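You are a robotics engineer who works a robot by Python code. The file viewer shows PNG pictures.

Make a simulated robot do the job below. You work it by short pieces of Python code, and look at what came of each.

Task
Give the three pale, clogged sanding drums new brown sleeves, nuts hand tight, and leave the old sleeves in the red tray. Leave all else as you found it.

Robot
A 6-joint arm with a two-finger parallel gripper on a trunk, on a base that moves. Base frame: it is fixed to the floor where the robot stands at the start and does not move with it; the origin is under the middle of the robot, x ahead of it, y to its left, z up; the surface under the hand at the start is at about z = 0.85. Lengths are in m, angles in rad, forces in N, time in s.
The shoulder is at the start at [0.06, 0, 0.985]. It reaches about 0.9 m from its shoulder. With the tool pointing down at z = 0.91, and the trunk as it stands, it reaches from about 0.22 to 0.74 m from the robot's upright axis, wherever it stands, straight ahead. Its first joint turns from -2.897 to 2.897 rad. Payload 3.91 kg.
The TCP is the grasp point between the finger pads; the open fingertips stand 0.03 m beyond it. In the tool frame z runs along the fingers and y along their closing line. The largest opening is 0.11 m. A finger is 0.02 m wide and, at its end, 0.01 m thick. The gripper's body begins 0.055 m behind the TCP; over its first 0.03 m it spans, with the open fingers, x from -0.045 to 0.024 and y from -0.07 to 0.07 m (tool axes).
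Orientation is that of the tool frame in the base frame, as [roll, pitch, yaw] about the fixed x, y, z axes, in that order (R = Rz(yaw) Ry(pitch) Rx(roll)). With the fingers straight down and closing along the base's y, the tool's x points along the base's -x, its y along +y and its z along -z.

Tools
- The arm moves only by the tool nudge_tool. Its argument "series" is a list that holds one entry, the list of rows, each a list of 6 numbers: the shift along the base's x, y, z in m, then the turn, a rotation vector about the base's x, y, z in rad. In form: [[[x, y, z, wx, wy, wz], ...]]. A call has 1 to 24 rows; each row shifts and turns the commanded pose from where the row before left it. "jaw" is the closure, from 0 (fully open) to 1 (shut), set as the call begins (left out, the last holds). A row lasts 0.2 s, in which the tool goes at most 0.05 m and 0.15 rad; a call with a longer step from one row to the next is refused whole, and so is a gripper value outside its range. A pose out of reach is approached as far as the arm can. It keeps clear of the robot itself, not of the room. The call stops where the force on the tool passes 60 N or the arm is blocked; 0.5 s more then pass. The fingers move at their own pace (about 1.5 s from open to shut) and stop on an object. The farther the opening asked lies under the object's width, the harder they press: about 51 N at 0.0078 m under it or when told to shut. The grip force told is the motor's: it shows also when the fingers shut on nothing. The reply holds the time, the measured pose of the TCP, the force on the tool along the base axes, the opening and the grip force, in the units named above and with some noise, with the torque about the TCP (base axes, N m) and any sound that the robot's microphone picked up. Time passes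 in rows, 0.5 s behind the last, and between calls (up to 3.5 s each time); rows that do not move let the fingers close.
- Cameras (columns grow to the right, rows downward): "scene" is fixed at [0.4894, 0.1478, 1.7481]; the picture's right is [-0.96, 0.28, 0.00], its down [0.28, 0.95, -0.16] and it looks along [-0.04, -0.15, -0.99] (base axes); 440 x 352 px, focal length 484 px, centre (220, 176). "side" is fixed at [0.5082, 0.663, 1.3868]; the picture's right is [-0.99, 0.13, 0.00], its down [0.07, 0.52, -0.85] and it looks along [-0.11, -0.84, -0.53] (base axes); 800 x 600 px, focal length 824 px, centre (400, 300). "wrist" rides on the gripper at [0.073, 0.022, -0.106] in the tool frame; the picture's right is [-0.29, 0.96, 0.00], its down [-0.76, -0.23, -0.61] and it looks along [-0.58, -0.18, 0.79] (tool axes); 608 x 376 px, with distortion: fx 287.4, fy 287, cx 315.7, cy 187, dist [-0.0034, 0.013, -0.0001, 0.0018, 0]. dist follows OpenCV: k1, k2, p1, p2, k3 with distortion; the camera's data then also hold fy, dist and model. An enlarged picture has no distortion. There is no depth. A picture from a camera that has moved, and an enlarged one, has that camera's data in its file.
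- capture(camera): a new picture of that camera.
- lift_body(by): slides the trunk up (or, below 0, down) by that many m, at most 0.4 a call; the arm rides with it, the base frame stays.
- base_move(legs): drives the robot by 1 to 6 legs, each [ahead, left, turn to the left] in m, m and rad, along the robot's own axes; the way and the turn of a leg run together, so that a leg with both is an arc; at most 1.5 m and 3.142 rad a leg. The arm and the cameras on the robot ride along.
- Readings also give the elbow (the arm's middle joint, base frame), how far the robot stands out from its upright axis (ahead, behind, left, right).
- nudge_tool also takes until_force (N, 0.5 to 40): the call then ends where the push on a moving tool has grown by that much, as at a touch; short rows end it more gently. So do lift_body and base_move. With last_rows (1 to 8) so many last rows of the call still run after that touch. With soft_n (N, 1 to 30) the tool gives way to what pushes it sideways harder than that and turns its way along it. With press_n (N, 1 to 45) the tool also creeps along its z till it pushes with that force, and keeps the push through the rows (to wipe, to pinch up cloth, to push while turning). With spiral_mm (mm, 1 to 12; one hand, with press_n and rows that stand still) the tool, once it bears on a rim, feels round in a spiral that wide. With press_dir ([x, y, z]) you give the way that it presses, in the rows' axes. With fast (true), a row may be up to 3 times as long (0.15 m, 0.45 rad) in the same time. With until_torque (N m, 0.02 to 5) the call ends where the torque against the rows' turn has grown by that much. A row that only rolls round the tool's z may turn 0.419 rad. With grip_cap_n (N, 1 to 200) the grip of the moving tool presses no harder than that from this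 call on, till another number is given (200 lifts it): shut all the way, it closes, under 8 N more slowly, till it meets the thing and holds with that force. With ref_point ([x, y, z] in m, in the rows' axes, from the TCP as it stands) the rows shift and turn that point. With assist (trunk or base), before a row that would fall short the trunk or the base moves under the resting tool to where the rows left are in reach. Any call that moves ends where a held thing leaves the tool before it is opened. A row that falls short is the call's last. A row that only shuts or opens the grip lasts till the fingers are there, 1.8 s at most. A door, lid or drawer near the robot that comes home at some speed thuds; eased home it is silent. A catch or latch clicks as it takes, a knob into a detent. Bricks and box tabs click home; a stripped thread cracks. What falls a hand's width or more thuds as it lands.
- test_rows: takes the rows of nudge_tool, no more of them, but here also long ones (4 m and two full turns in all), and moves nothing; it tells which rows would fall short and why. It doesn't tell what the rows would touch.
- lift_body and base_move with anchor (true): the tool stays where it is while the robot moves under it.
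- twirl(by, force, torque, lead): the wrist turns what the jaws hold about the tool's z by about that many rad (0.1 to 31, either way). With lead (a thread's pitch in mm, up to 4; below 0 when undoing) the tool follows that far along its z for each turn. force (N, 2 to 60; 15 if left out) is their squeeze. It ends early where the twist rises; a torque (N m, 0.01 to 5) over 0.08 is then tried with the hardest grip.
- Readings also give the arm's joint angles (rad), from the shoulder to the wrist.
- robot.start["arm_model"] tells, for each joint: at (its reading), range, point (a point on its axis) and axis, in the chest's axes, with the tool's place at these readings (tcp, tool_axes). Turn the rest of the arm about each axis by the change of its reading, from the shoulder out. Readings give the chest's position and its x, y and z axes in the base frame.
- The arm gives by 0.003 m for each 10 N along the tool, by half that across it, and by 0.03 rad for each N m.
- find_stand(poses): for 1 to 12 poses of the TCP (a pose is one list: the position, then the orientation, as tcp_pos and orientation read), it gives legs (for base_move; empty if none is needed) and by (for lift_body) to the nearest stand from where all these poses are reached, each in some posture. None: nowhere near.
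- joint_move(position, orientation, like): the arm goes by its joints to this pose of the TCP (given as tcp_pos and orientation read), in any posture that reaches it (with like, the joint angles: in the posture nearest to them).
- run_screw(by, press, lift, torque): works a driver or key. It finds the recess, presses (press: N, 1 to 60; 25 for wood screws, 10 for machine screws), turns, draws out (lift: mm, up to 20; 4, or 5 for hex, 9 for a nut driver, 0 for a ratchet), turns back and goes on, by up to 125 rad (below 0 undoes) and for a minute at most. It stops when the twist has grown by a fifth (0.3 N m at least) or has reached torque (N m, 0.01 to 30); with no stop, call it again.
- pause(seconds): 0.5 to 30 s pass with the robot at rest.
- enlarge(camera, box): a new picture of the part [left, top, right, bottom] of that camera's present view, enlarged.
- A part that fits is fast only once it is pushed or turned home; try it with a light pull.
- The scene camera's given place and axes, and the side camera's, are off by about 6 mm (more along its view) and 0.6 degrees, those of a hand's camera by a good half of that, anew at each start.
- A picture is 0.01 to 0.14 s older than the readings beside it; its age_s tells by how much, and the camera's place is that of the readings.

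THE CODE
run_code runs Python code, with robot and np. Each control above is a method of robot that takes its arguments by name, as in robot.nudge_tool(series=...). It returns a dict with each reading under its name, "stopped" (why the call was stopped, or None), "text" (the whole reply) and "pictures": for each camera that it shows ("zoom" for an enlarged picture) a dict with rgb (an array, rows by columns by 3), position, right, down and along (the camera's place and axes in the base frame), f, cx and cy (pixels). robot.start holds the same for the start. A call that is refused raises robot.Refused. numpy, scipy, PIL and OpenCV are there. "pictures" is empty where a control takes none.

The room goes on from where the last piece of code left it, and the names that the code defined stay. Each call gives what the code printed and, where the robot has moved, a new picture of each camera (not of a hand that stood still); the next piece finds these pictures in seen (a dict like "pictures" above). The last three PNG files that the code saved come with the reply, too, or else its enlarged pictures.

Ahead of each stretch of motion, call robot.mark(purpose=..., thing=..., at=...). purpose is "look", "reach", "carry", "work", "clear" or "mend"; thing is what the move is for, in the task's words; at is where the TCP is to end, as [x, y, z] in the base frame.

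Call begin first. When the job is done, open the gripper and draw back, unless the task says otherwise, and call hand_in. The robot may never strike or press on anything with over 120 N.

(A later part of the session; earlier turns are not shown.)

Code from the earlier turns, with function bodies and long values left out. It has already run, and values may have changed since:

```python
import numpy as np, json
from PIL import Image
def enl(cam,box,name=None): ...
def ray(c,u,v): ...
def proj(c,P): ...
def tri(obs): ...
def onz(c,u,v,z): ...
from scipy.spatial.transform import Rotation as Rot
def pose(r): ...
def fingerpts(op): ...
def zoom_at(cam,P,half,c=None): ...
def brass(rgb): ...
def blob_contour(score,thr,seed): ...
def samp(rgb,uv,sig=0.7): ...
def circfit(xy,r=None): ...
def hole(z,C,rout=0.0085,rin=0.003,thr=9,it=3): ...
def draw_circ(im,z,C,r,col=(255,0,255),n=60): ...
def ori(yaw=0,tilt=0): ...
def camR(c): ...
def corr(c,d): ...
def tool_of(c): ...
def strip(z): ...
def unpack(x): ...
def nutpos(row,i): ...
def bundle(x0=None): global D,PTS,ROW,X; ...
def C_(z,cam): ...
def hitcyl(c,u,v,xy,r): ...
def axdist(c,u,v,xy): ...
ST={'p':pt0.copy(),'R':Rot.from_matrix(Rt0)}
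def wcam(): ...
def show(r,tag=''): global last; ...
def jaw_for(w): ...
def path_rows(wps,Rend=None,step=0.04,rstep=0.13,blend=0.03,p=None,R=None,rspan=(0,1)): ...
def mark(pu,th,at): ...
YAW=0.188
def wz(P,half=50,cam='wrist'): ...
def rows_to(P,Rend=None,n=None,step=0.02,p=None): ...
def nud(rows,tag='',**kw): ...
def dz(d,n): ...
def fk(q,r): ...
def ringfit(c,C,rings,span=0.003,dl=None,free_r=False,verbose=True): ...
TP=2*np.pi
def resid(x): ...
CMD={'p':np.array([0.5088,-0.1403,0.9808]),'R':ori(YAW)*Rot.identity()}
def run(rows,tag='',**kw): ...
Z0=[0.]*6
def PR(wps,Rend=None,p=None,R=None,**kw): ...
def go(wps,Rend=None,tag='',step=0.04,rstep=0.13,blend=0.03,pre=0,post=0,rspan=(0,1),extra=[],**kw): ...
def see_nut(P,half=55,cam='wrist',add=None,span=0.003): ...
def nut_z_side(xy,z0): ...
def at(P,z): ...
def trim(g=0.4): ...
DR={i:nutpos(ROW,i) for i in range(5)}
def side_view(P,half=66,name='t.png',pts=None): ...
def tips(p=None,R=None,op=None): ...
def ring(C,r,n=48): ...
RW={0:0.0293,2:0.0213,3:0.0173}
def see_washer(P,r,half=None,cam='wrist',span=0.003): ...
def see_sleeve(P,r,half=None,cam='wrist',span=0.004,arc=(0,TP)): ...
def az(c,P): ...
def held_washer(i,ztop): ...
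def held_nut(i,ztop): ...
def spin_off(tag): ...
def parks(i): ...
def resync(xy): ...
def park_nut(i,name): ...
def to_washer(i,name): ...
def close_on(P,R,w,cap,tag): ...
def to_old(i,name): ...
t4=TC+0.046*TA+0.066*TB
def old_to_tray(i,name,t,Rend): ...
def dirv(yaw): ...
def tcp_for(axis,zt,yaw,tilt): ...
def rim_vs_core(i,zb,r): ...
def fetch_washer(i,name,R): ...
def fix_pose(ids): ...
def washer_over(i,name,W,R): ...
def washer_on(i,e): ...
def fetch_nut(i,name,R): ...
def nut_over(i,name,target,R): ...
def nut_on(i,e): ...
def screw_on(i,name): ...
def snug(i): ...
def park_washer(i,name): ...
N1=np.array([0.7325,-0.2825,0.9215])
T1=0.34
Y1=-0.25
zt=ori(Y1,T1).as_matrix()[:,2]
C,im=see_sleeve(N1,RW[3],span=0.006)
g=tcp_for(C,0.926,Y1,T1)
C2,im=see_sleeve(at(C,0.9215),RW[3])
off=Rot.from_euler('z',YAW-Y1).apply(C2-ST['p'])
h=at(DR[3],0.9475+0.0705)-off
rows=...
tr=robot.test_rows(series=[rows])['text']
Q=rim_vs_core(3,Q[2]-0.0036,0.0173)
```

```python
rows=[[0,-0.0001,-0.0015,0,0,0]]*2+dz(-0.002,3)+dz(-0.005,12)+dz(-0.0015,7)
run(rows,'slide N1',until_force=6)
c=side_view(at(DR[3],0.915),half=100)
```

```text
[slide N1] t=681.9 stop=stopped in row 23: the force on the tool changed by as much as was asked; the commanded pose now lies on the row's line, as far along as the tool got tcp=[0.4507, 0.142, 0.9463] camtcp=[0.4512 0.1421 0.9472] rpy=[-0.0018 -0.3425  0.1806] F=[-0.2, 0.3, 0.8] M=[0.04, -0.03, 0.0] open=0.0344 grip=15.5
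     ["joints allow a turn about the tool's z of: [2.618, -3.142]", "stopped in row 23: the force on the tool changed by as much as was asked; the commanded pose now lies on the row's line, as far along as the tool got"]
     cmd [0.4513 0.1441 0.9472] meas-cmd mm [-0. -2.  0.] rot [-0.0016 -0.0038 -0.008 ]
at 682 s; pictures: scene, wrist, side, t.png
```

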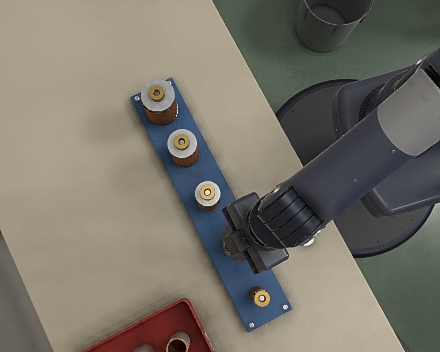

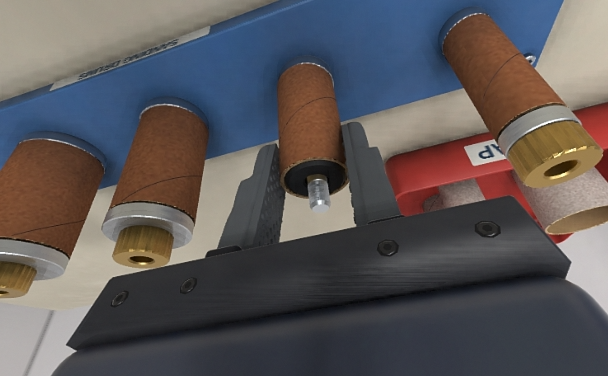

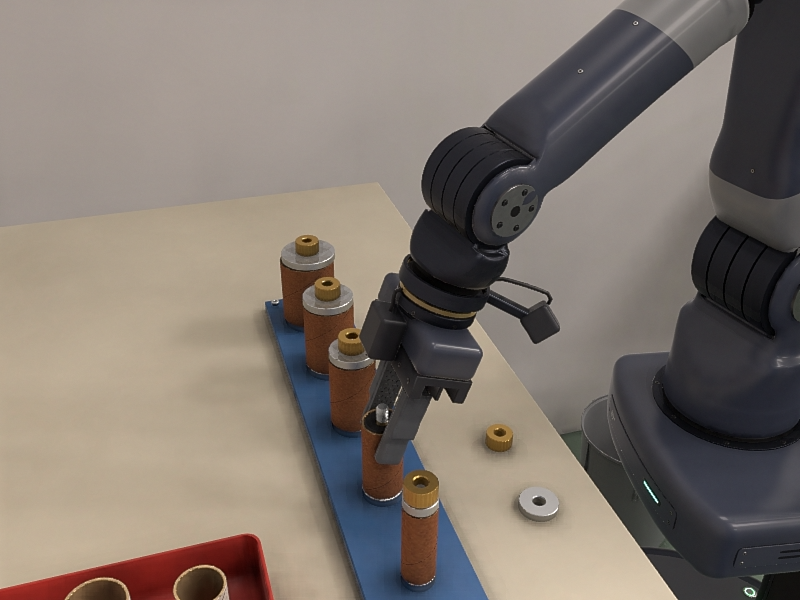

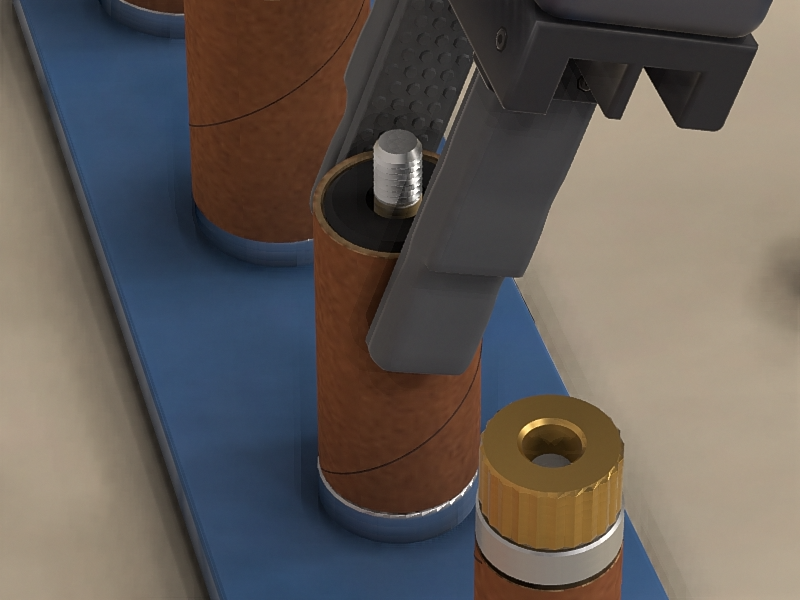

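```python
CMD['p']=CMD['p']+[-0.0006,-0.0017,-0.0005]; CMD['R']=Rot.from_rotvec([-0.001,-0.002,-0.005])*CMD['R']
def fetch_washer(i,name,R):
    pn,pw=parks(i)
    W,im=see_washer(at(pw,0.859),RW[i],half=66,cam='side',span=0.005)
    W=at(W,0.859)-[0.0005,0.0006,0]
    mark('reach','washer of the %s'%name,at(W,0.883))
    go([at(CMD['p'],1.012),at(W,1.012),at(W,0.888)],R,'to washer',step=0.035,pre=2,post=2,jaw=jaw_for(2*RW[i]+0.018),extra=dz(-0.0022,2),rspan=(0.14,0.6))
    W,im=see_washer(W,RW[i]); Image.fromarray(im).save('t.png'); return W
W=fetch_washer(3,'small drum',ori(YAW))
```

```text
washer at [0.3245 0.166  0.859 ] dr -0.09 off [1.31 2.22 0.  ] from tcp [-126.7    23.84  -88.17]
[to washer] t=685.5 stop=None tcp=[0.3251, 0.1665, 0.8836] camtcp=[0.3241 0.1662 0.8848] rpy=[-0.0062 -0.0028  0.1881] F=[-0.5, -0.9, 0.5] M=[0.01, -0.01, 0.0] open=0.0521 grip=0.0
     ['mean force: [-0.01, -0.11, -0.07]', "joints allow a turn about the tool's z of: [2.618, -3.316]"]
     cmd [0.324  0.1654 0.8836] meas-cmd mm [0.  0.8 1.2] rot [-0.0056 -0.0039  0.0001]
washer at [0.323  0.1657 0.859 ] dr -0.01 off [-1.05  0.36  0.  ] from tcp [ -1.09  -0.44 -25.84]
at 685 s; pictures: scene, wrist, side, t.png
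```

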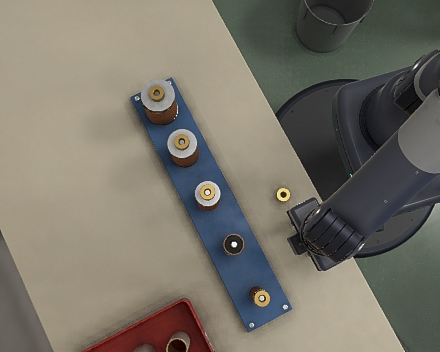

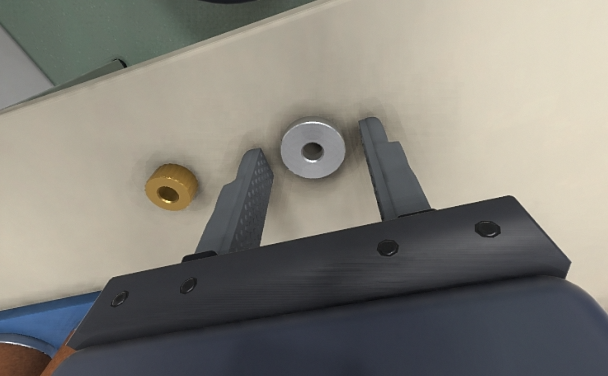

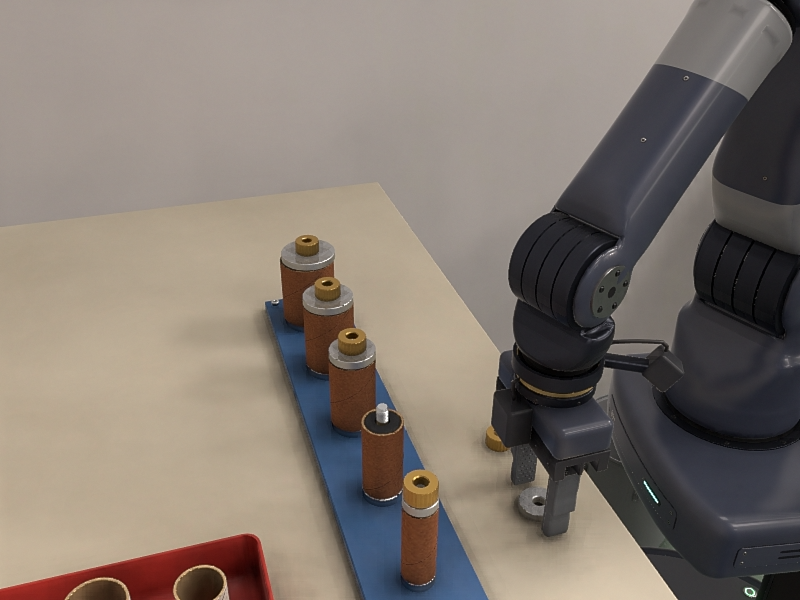

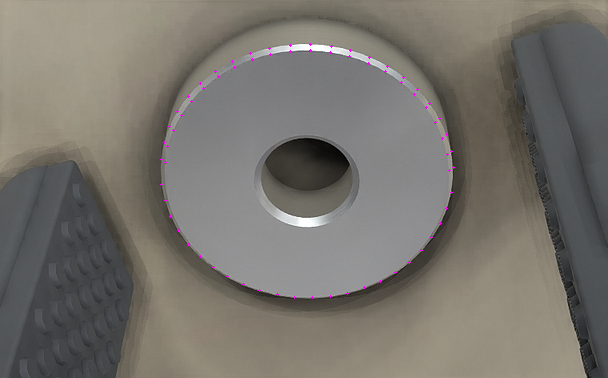

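```python
e=washer_over(3,'small drum',W,ori(YAW))
```

```text
[grip washer] t=686.8 stop=None tcp=[0.3228, 0.1652, 0.8821] camtcp=[0.3246 0.1656 0.883 ] rpy=[0.0011 0.0049 0.19  ] F=[-0.4, 0.1, -0.1] M=[-0.01, -0.04, 0.02] open=0.0339 grip=18.4
     ['mean force: [0.11, -0.19, -0.18]', "joints allow a turn about the tool's z of: [2.618, -3.316]"]
     cmd [0.323  0.1657 0.8833] meas-cmd mm [ 1.6 -0.1 -0.3] rot [0.0002 0.0051 0.002 ]
[washer over stud] t=689.7 stop=None tcp=[0.4572, 0.143, 0.9966] camtcp=[0.4577 0.1438 0.997 ] rpy=[0.0033 0.0054 0.1898] F=[-0.1, -0.1, -0.4] M=[0.04, 0.0, 0.0] open=0.0338 grip=18.4
     ['mean force: [0.22, 0.0, -0.21]', "joints allow a turn about the tool's z of: [2.793, -3.142]"]
     cmd [0.4574 0.1435 0.9965] meas-cmd mm [0.3 0.3 0.5] rot [0.0023 0.0059 0.0018]
pose fix mm [-0.8  -1.48 -0.02] [-0.1  0.3 -0.1 -0.3]
washer at [0.4569 0.1438 0.9727] dr -0.09 off [-0.54  0.27  0.  ] from tcp [ -0.8   -0.05 -24.3 ]
washer off mm [-1.02 -0.93] top 0.9727138515932696
at 690 s; pictures: scene, wrist, side, t2.png, t.png
```

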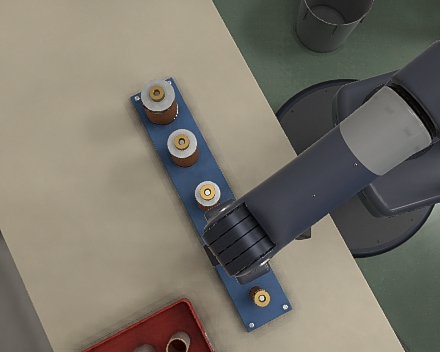

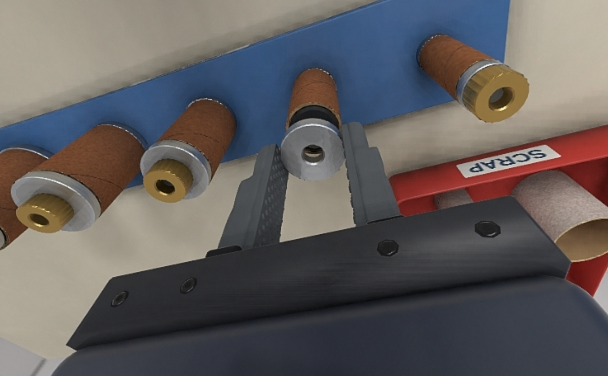

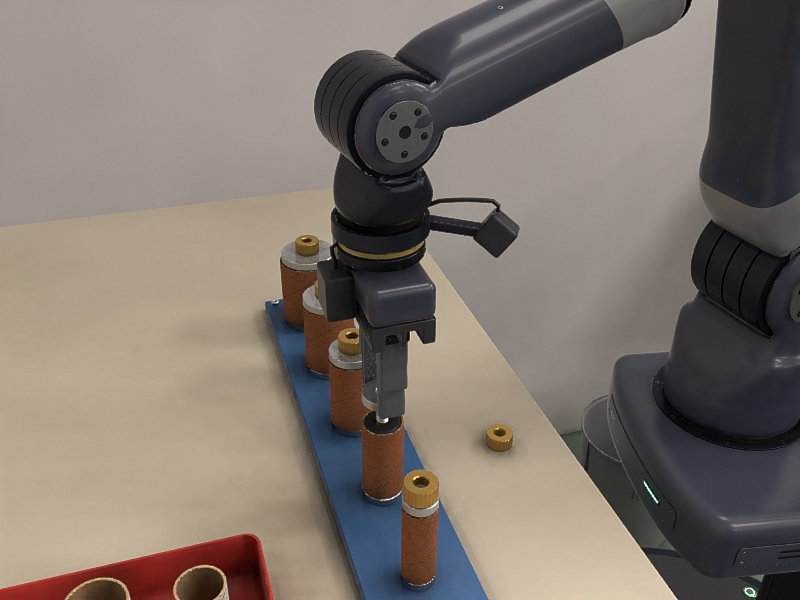

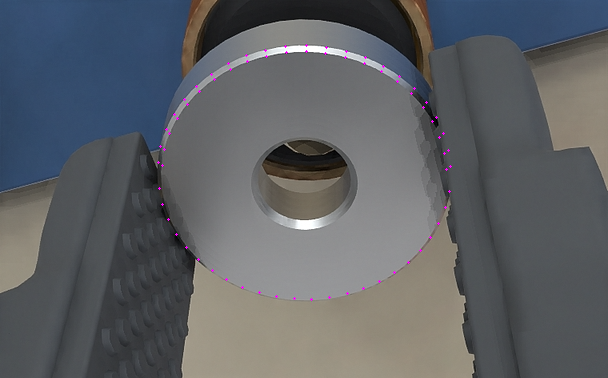

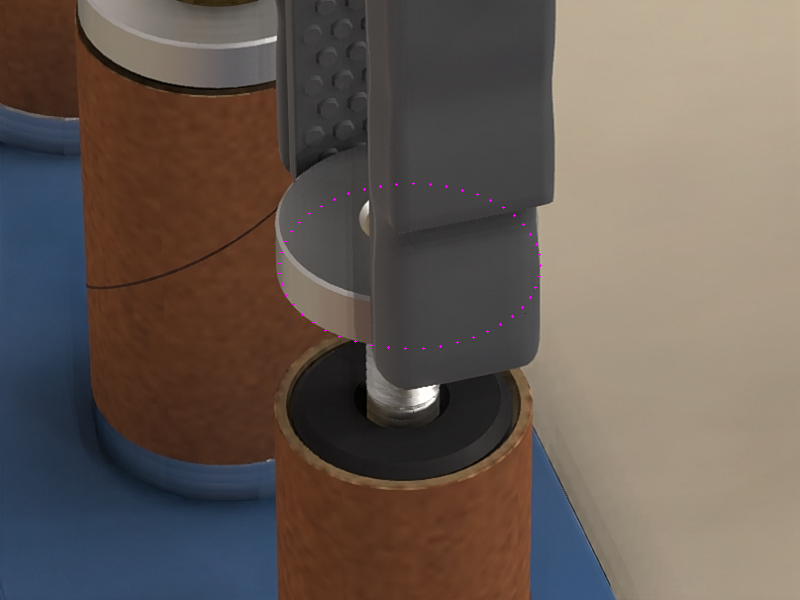

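```python
washer_on(3,[-0.0005,-0.0006])
CMD['R']=Rot.from_rotvec([0.001,0.004,0.001])*CMD['R']
Nn=fetch_nut(3,'small drum',ori(YAW))
```

```text
[washer on] t=693.5 stop=stopped in row 16: the force on the tool changed by as much as was asked; the commanded pose now lies on the row's line, as far along as the tool got tcp=[0.4592, 0.1442, 0.9754] camtcp=[0.4593 0.1444 0.9766] rpy=[0.0026 0.0056 0.1872] F=[-1.2, 0.1, -0.1] M=[0.02, 0.04, 0.01] open=0.0338 grip=18.0
     ["joints allow a turn about the tool's z of: [2.793, -3.142]", "stopped in row 16: the force on the tool changed by as much as was asked; the commanded pose now lies on the row's line, as far along as the tool got"]
     cmd [0.4579 0.1441 0.9766] meas-cmd mm [1.4 0.3 0. ] rot [ 0.0015  0.006  -0.0008]
nut at [0.3403 0.0807 0.8642] off [1.12 0.43 0.  ] from tcp [-119.06  -63.76 -112.44]
[to nut] t=697.0 stop=None tcp=[0.3387, 0.0797, 0.8823] camtcp=[0.3385 0.0812 0.8827] rpy=[-0.0005 -0.0041  0.1899] F=[0.5, -0.5, -0.2] M=[0.01, 0.02, 0.0] open=0.0448 grip=0.0
     ['mean force: [0.22, 0.17, 0.42]', "joints allow a turn about the tool's z of: [2.793, -2.967]"]
     cmd [0.3395 0.0802 0.8832] meas-cmd mm [-0.9  1.  -0.5] rot [ 0.0003 -0.0042  0.0019]
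nut at [0.3396 0.0828 0.8642] off [0.12 2.65 0.  ] from tcp [  1.06   1.62 -18.51]
at 697 s; pictures: scene, wrist, side, t3.png, t2.png, t.png
```

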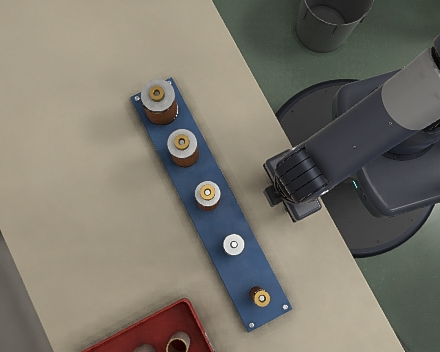

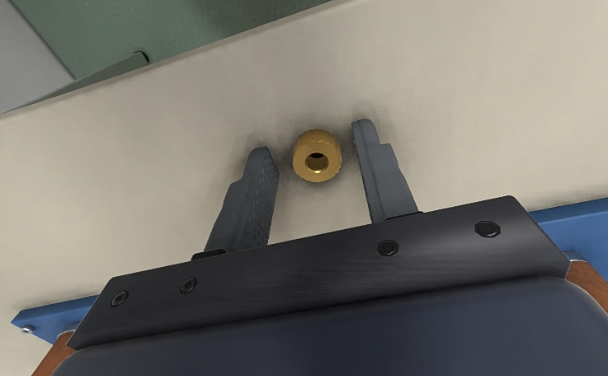

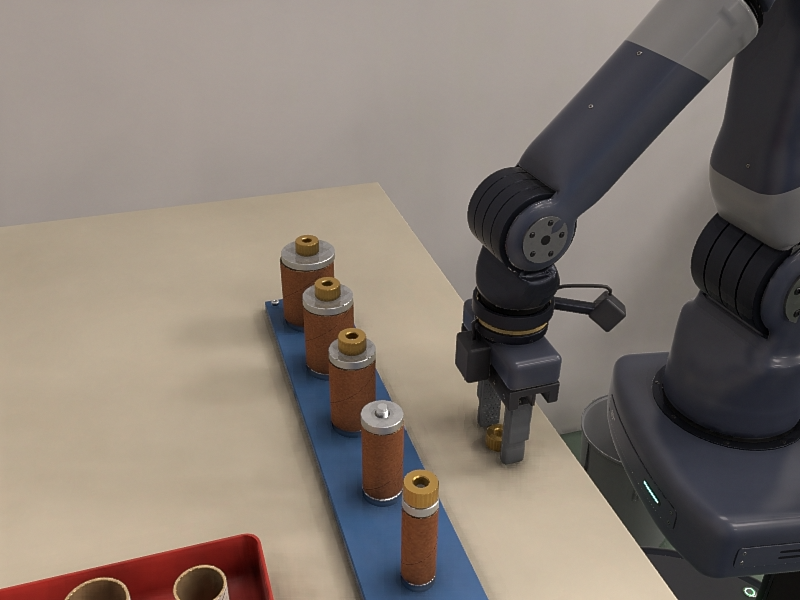

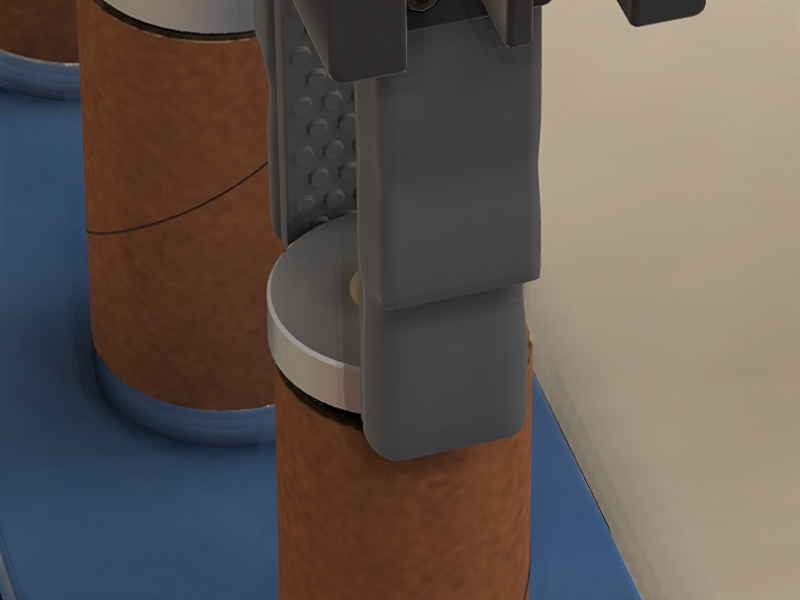

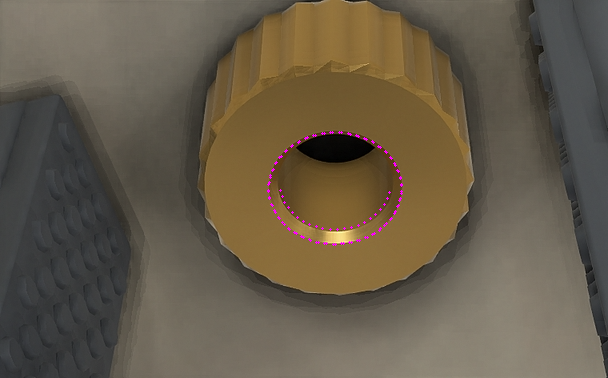

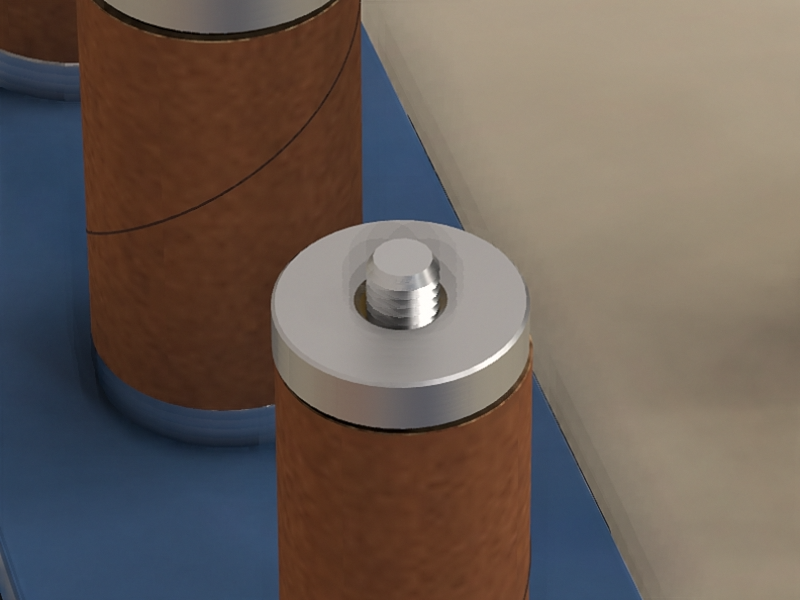

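```python
side_view(at(DR[3],0.90),half=80,name='t3.png')
CMD['R']=Rot.from_rotvec([0,-0.002,0.001])*CMD['R']
tgt=CMD['p']+[0.0007,0.0012,-0.0001]
e=nut_over(3,'small drum',tgt,ori(YAW))
```

```text
[grip nut] t=698.3 stop=None tcp=[0.3398, 0.0805, 0.8819] camtcp=[0.34   0.0812 0.8829] rpy=[-0.0034 -0.0033  0.1883] F=[-0.5, 0.2, 0.3] M=[0.03, -0.01, -0.01] open=0.0246 grip=19.5
     ['mean force: [0.05, 0.23, 0.11]', "joints allow a turn about the tool's z of: [2.793, -2.967]"]
     cmd [0.3402 0.0814 0.8831] meas-cmd mm [-0.2 -0.2 -0.2] rot [-0.0028 -0.0039  0.0003]
nut at [0.3402 0.0809 0.8642] off [ 0.05 -0.45  0.  ] from tcp [  0.23  -0.25 -18.72]
[nut over stud] t=701.2 stop=None tcp=[0.4584, 0.1433, 0.9945] camtcp=[0.4596 0.144  0.9944] rpy=[ 0.0019 -0.0021  0.1898] F=[0.0, 0.5, -0.6] M=[-0.04, 0.0, -0.03] open=0.0246 grip=18.4
     ['mean force: [0.14, 0.29, -0.79]', "joints allow a turn about the tool's z of: [2.793, -3.142]"]
     cmd [0.4574 0.1435 0.9955] meas-cmd mm [ 2.2  0.5 -1.1] rot [ 0.0023 -0.0017  0.0018]
pose fix mm [-1.46 -1.48  0.29] [-0.2  0.1 -0.  -0.2]
nut at [0.4596 0.1439 0.9757] off [2.16 0.44 0.  ] from tcp [ -0.01  -0.1  -18.7 ]
nut off mm [ 1.02 -0.76] top 0.9759984423416561
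at 701 s; pictures: scene, wrist, side, t3.png, t2.png, t.png
```

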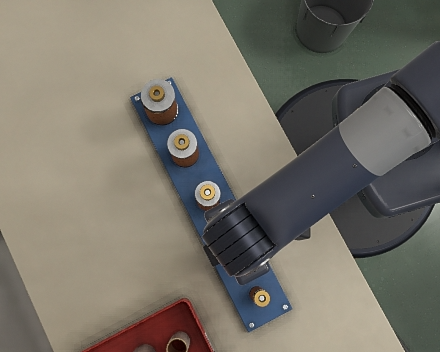

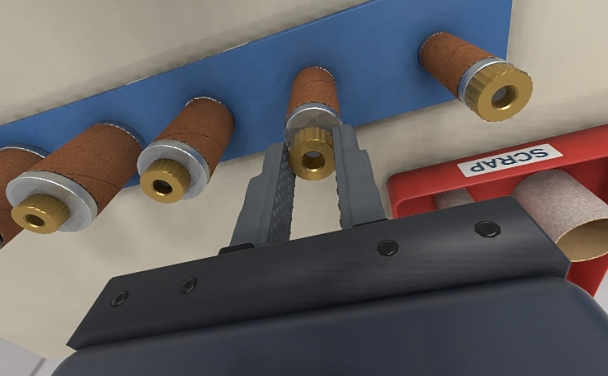

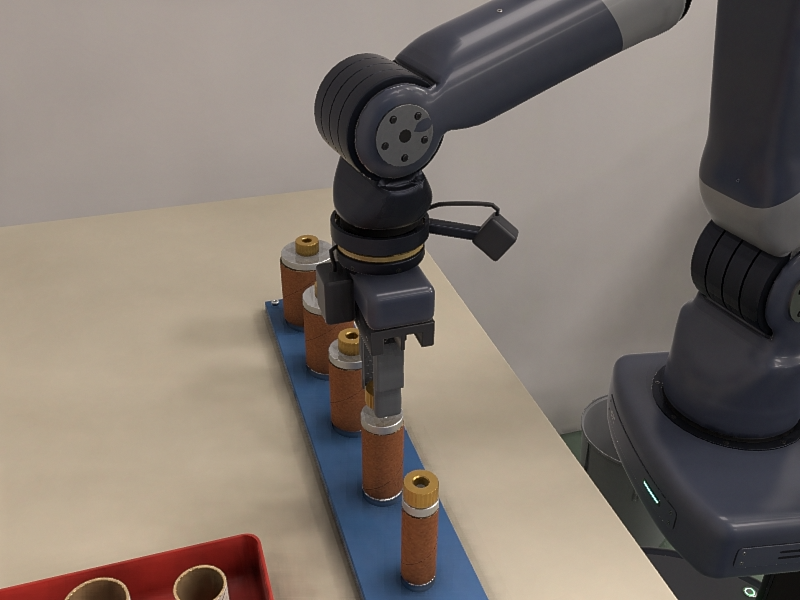

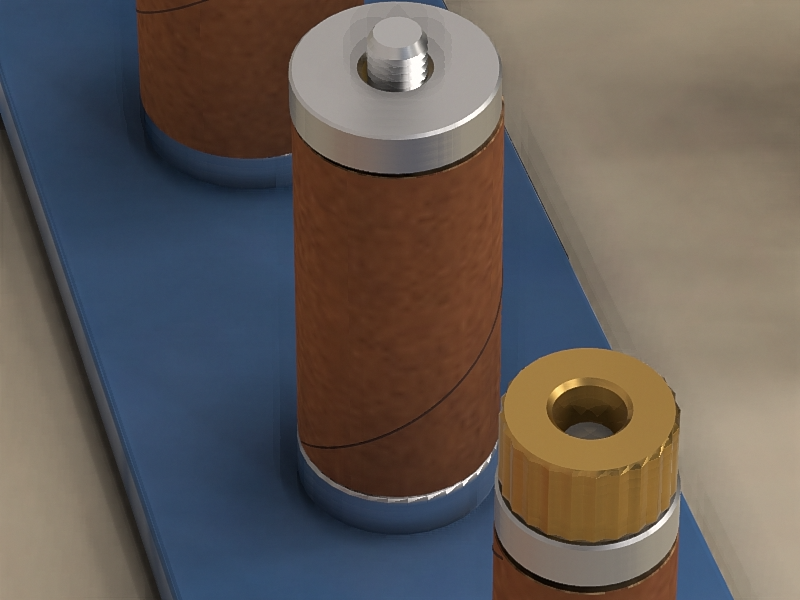

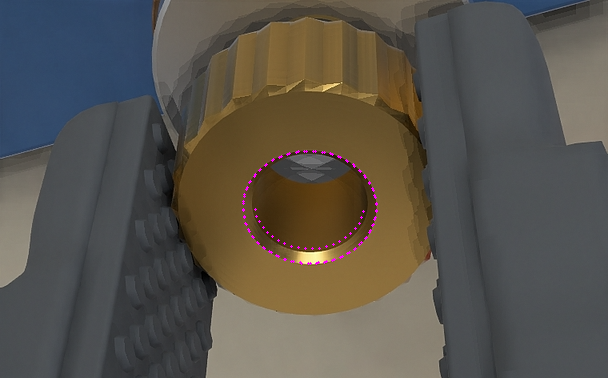

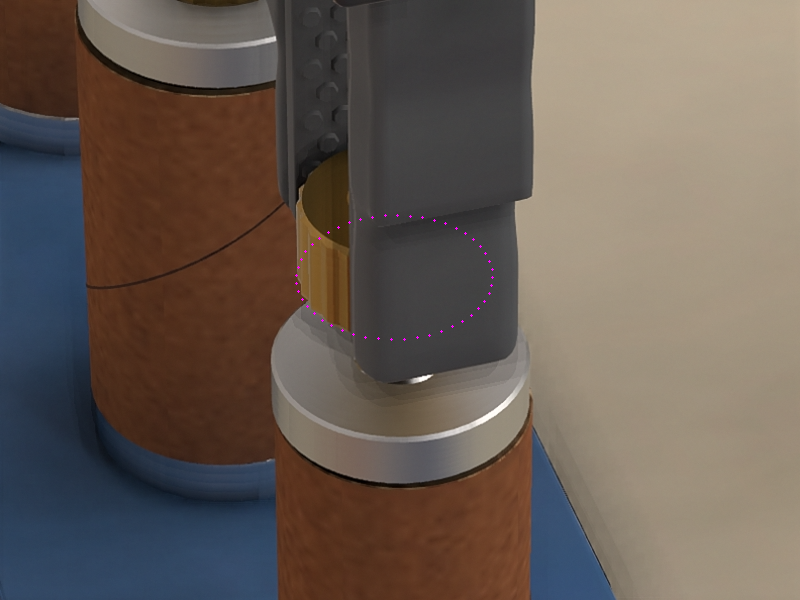

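```python
nut_on(3,[0.0007,-0.0004])
```

```text
[nut on] t=703.8 stop=stopped in row 11: the force on the tool changed by as much as was asked; the commanded pose now lies on the row's line, as far along as the tool got tcp=[0.4579, 0.1446, 0.9866] camtcp=[0.4586 0.1442 0.9877] rpy=[ 0.0025 -0.002   0.189 ] F=[-1.1, 1.9, -1.0] M=[0.03, -0.04, 0.02] open=0.0246 grip=17.8
     ["joints allow a turn about the tool's z of: [2.793, -3.142]", "stopped in row 11: the force on the tool changed by as much as was asked; the commanded pose now lies on the row's line, as far along as the tool got"]
     cmd [0.4567 0.1439 0.9877] meas-cmd mm [1.9 0.3 0. ] rot [ 0.0028 -0.0015  0.001 ]
pose fix mm [-1.54 -1.    0.35] [-0.   0.7 -0.1 -0.7]
nut at [0.4586 0.1442 0.969 ] off [1.17 0.71 0.  ] from tcp [ -0.07  -0.01 -18.7 ]
nut off mm [-0.05 -0.01] top 0.9693396010225479
at 704 s; pictures: scene, wrist, side, t2.png, t.png
```

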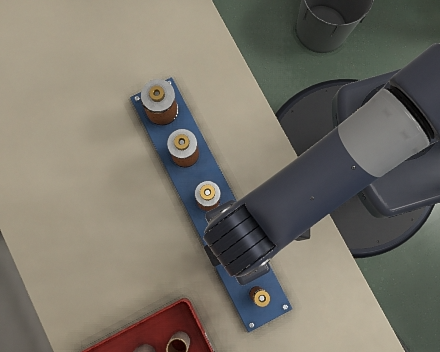

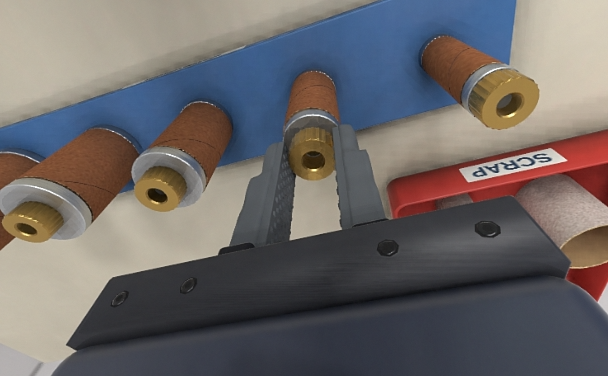

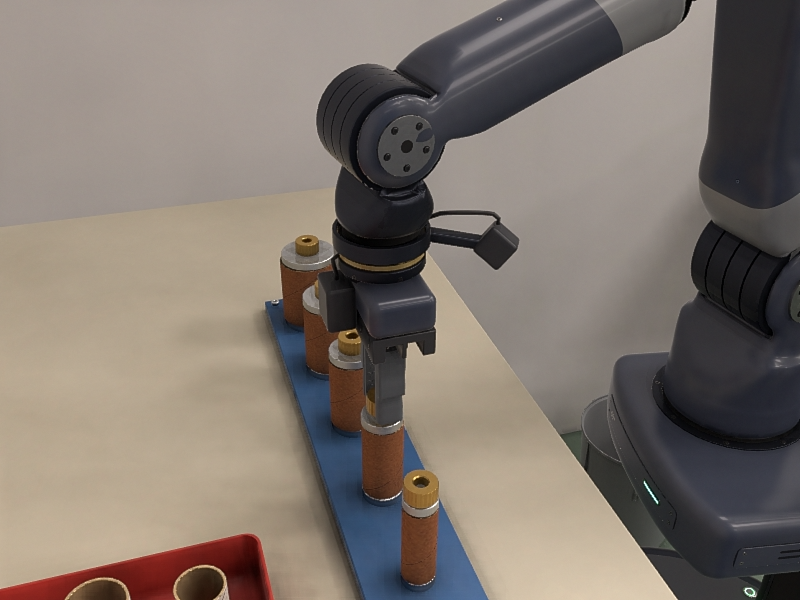

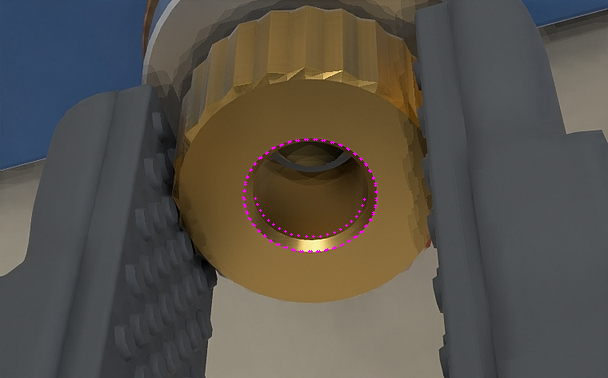

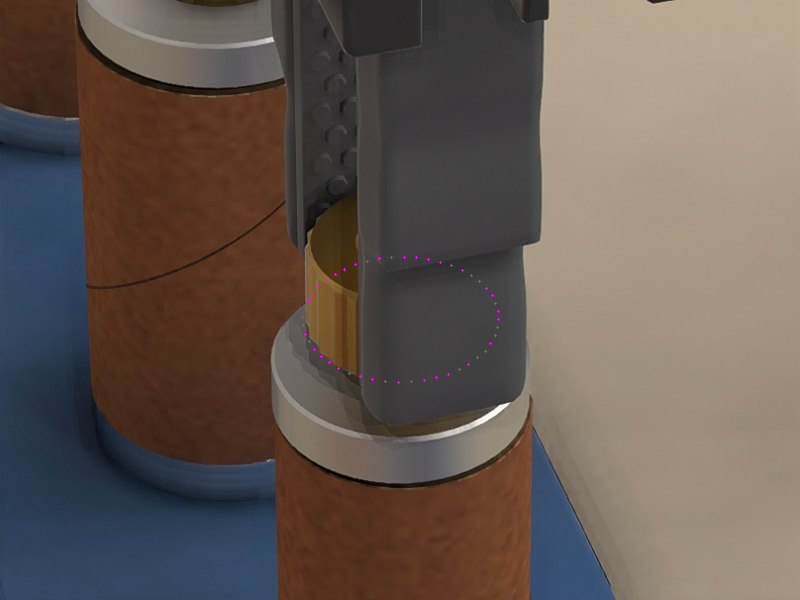

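```python
mark('work','nut of the small drum',at(DR[3],0.983))
rows=[[0,0,-0.0004,0,0,-0.08]]*2+[[0,0,-0.15*0.0015/TP,0,0,-0.149]]*10
run(rows,'start thread',until_torque=0.25); assert not last['stopped']
r=show(robot.twirl(by=25,force=20,torque=0.08,lead=1.5),'twirl on'); print(r['joint angles'])
C,im=see_nut(at(DR[3],0.9643)); Image.fromarray(im).save('t2.png')
Q,im=nut_z_side(nutpos(ROW,3),0.9645); Image.fromarray(im).save('t.png')
```

```text
[start thread] t=706.6 stop=None tcp=[0.4578, 0.1447, 0.9862] camtcp=[0.4583 0.144  0.9874] rpy=[ 0.0015 -0.0032 -1.4637] F=[-0.9, 0.8, 1.4] M=[0.03, -0.01, 0.06] open=0.0246 grip=17.7
     ["joints allow a turn about the tool's z of: [1.047, -4.712]"]
     cmd [0.4567 0.1439 0.9865] meas-cmd mm [1.6 0.1 0.9] rot [-0.003  -0.0018 -0.0017]
[twirl on] t=772.0 stop=None tcp=[0.4575, 0.144, 0.9822] camtcp=[0.4584 0.1436 0.9832] rpy=[ 0.0059 -0.0093 -2.1585] F=[-0.5, -0.7, -0.1] M=[0.01, 0.03, 0.04] open=0.0386 grip=0.0
     ['mean force: [-0.18, 0.37, -0.24]', 'fingers rolled: 19.548', 'strokes: 7']
[-0.351, 0.408, 0.0, 1.511, -0.009, 1.223, 2.513]
nut at [0.4586 0.1437 0.9643] off [1.25 0.23 0.  ] from tcp [  0.28   0.08 -18.85]
nut top [0.4571 0.1432 0.9644]
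at 772 s; pictures: scene, wrist, side, t2.png, t.png
```

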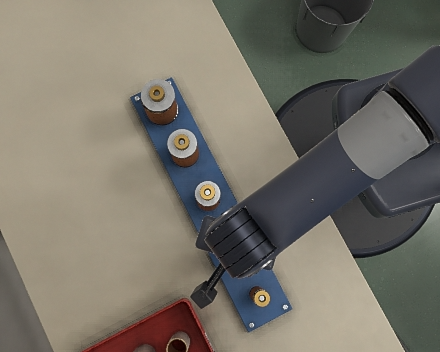

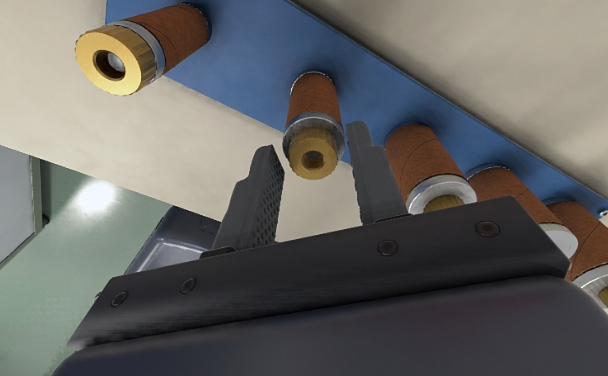

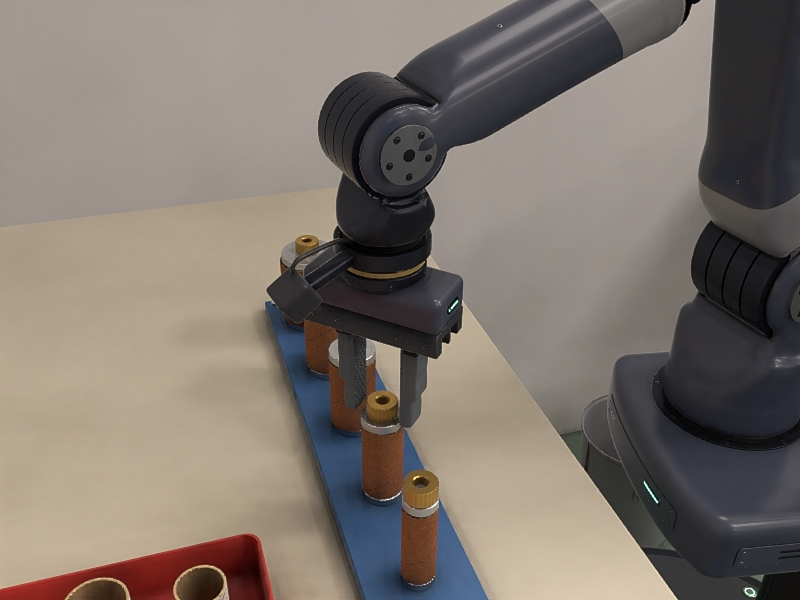

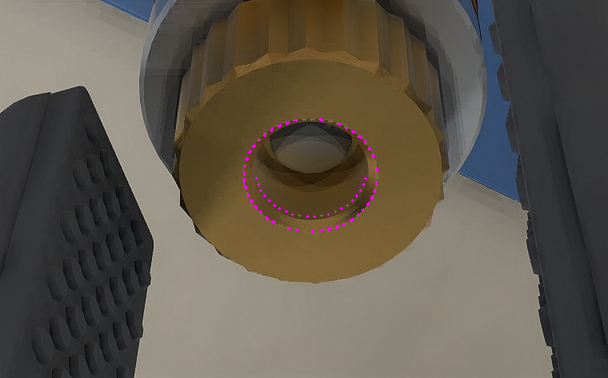

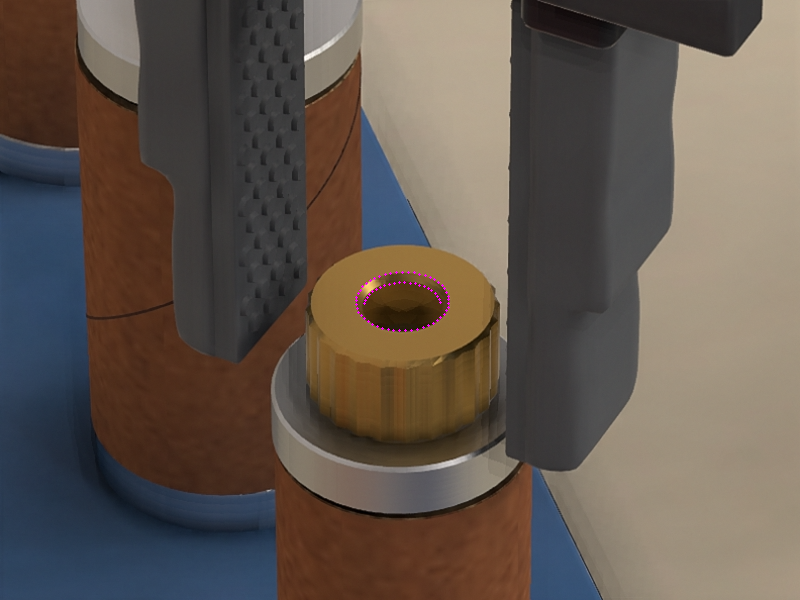

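```python
resync(DR[3])
run([[0,0,0,0,0,0.14]]*10,'wind back')
run([Z0]*4,'firm grip',jaw=1.0,grip_cap_n=50); assert last['grasp_force']>40
run([[0,0,-0.00003,0,0,-0.12]]*5+[[0,0,-0.00001,0,0,-0.04]]*13,'snug',until_torque=0.6)
```

```text
[wind back] t=774.4 stop=None tcp=[0.458, 0.145, 0.9814] camtcp=[0.459  0.1446 0.9816] rpy=[ 0.0062 -0.0069 -0.7499] F=[0.7, -0.2, -0.3] M=[0.0, 0.02, -0.02] open=0.0386 grip=0.0
     ["joints allow a turn about the tool's z of: [1.92, -4.014]"]
     cmd [0.4574 0.1435 0.9828] meas-cmd mm [ 1.6  1.1 -1.2] rot [ 0.0009 -0.0038  0.0086]
[firm grip] t=775.8 stop=None tcp=[0.4578, 0.1445, 0.9826] camtcp=[0.4572 0.1431 0.9824] rpy=[ 0.0023 -0.0055 -0.7514] F=[-1.6, -1.7, 1.0] M=[-0.03, 0.07, 0.04] open=0.0246 grip=51.1
     ['mean force: [-1.68, -1.67, 0.17]', "joints allow a turn about the tool's z of: [1.92, -4.014]"]
     cmd [0.4574 0.1435 0.9828] meas-cmd mm [-0.2 -0.4 -0.4] rot [-0.0011 -0.0001  0.0071]
[snug] t=780.5 stop=None tcp=[0.4579, 0.1457, 0.9811] camtcp=[0.4585 0.145  0.9838] rpy=[ 0.0049 -0.0104 -1.8611] F=[3.0, -0.2, 0.3] M=[0.02, 0.04, 0.3] open=0.0248 grip=51.3
     ["joints allow a turn about the tool's z of: [0.698, -5.236]"]
     cmd [0.4574 0.1435 0.9825] meas-cmd mm [1.1 1.5 1.3] rot [-0.0061 -0.0001  0.0173]
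at 780 s; pictures: scene, wrist, side
```

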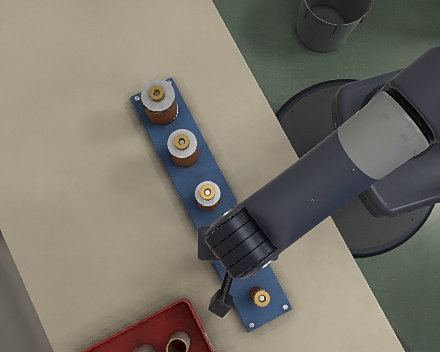

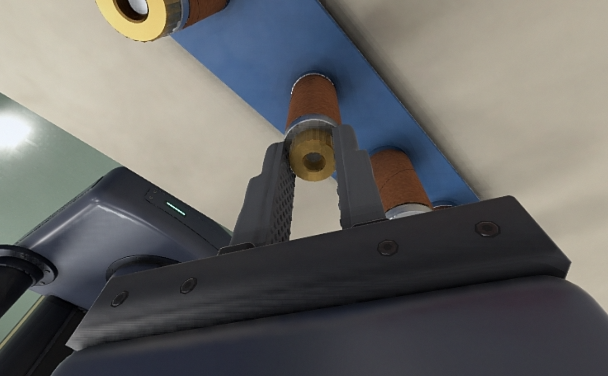

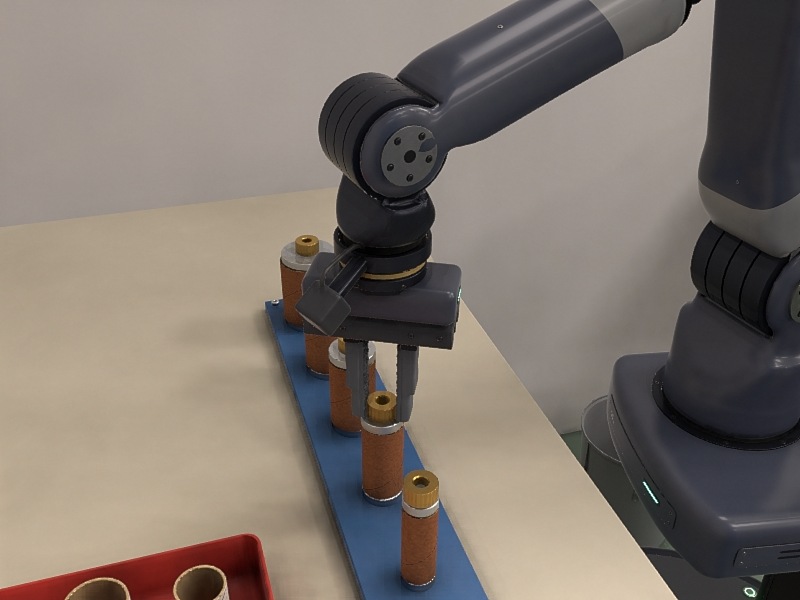

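```python
run([[0,0,-0.00001,0,0,-0.04]]*4,'snug2',until_torque=0.35)
```

```text
[snug2] t=781.5 stop=None tcp=[0.4579, 0.1452, 0.9812] camtcp=[0.4578 0.1442 0.9823] rpy=[ 0.0025 -0.0125 -2.0273] F=[2.0, -0.1, 0.0] M=[-0.03, -0.03, 0.05] open=0.0244 grip=51.1
     ["joints allow a turn about the tool's z of: [0.524, -5.411]"]
     cmd [0.4574 0.1435 0.9825] meas-cmd mm [ 0.4  0.7 -0.2] rot [-0.0068  0.0039  0.0111]
at 781 s; pictures: scene, wrist, side
```

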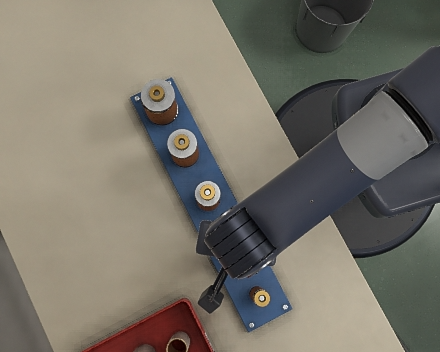

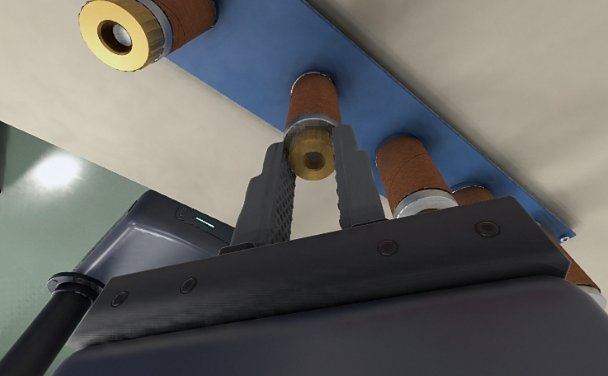

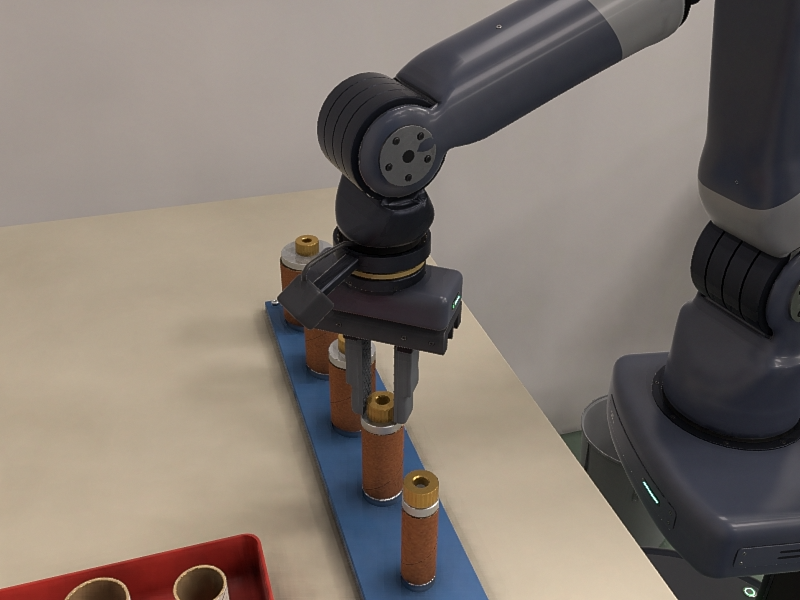

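```python
import os,glob
print(last['text'])
old_side=np.array(Image.open('t.png').convert('RGB')); old_w=np.array(Image.open('t2.png').convert('RGB'))
Q,im=nut_z_side(nutpos(ROW,3),0.9645)
C,imw=see_nut(at(DR[3],0.9641))
Image.fromarray(np.hstack([old_side[200:520,260:560],im[200:520,260:560]])).resize((1500,800),Image.BICUBIC).save('cmp.png')
Image.fromarray(np.hstack([old_w,imw])).resize((1824,567),Image.BICUBIC).save('cmp2.png')
print(sorted(os.listdir('.'))[-30:])
```

```text
t: 781.5
tcp_pos: [0.4579, 0.1452, 0.9812]
orientation: [3.138, 0.008, 1.116]
wrist_force: [2.0, -0.1, 0.0]
moment: [-0.03, -0.03, 0.05]
opening: 0.0244
grasp_force: 51.1
joint angles: [-0.353, 0.41, 0.0, 1.511, -0.009, 1.223, 2.381]
elbow: [0.1688, 0.0427, 1.3295]
joints allow a turn about the tool's z of: [0.524, -5.411]
trunk travel left (down, up): [-0.425, 0.165]
robot x, y, heading: [-0.0027, 0.0038, 0.002]
stands out: [0.534, 0.296, 0.296, 0.296]
chest position: [0.0002, -0.0001, 0.9857]
chest axes: [[1.0, -0.0001, -0.0008], [0.0001, 1.0, -0.0007], [0.0008, 0.0007, 1.0]]
nut top [0.4571 0.1432 0.9642]
nut at [0.4578 0.1441 0.9641] off [0.41 0.61 0.  ] from tcp [  0.04  -0.09 -18.16]
['.link', '.mark', '.new', '.shown', 'cmp.png', 'cmp2.png', 'd4.png', 'lab.png', 'now.json', 'pics', 'printed.txt', 't.png', 't2.png', 't3.png', 'w3.png']
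at 781 s; pictures: cmp.png, cmp2.png
```

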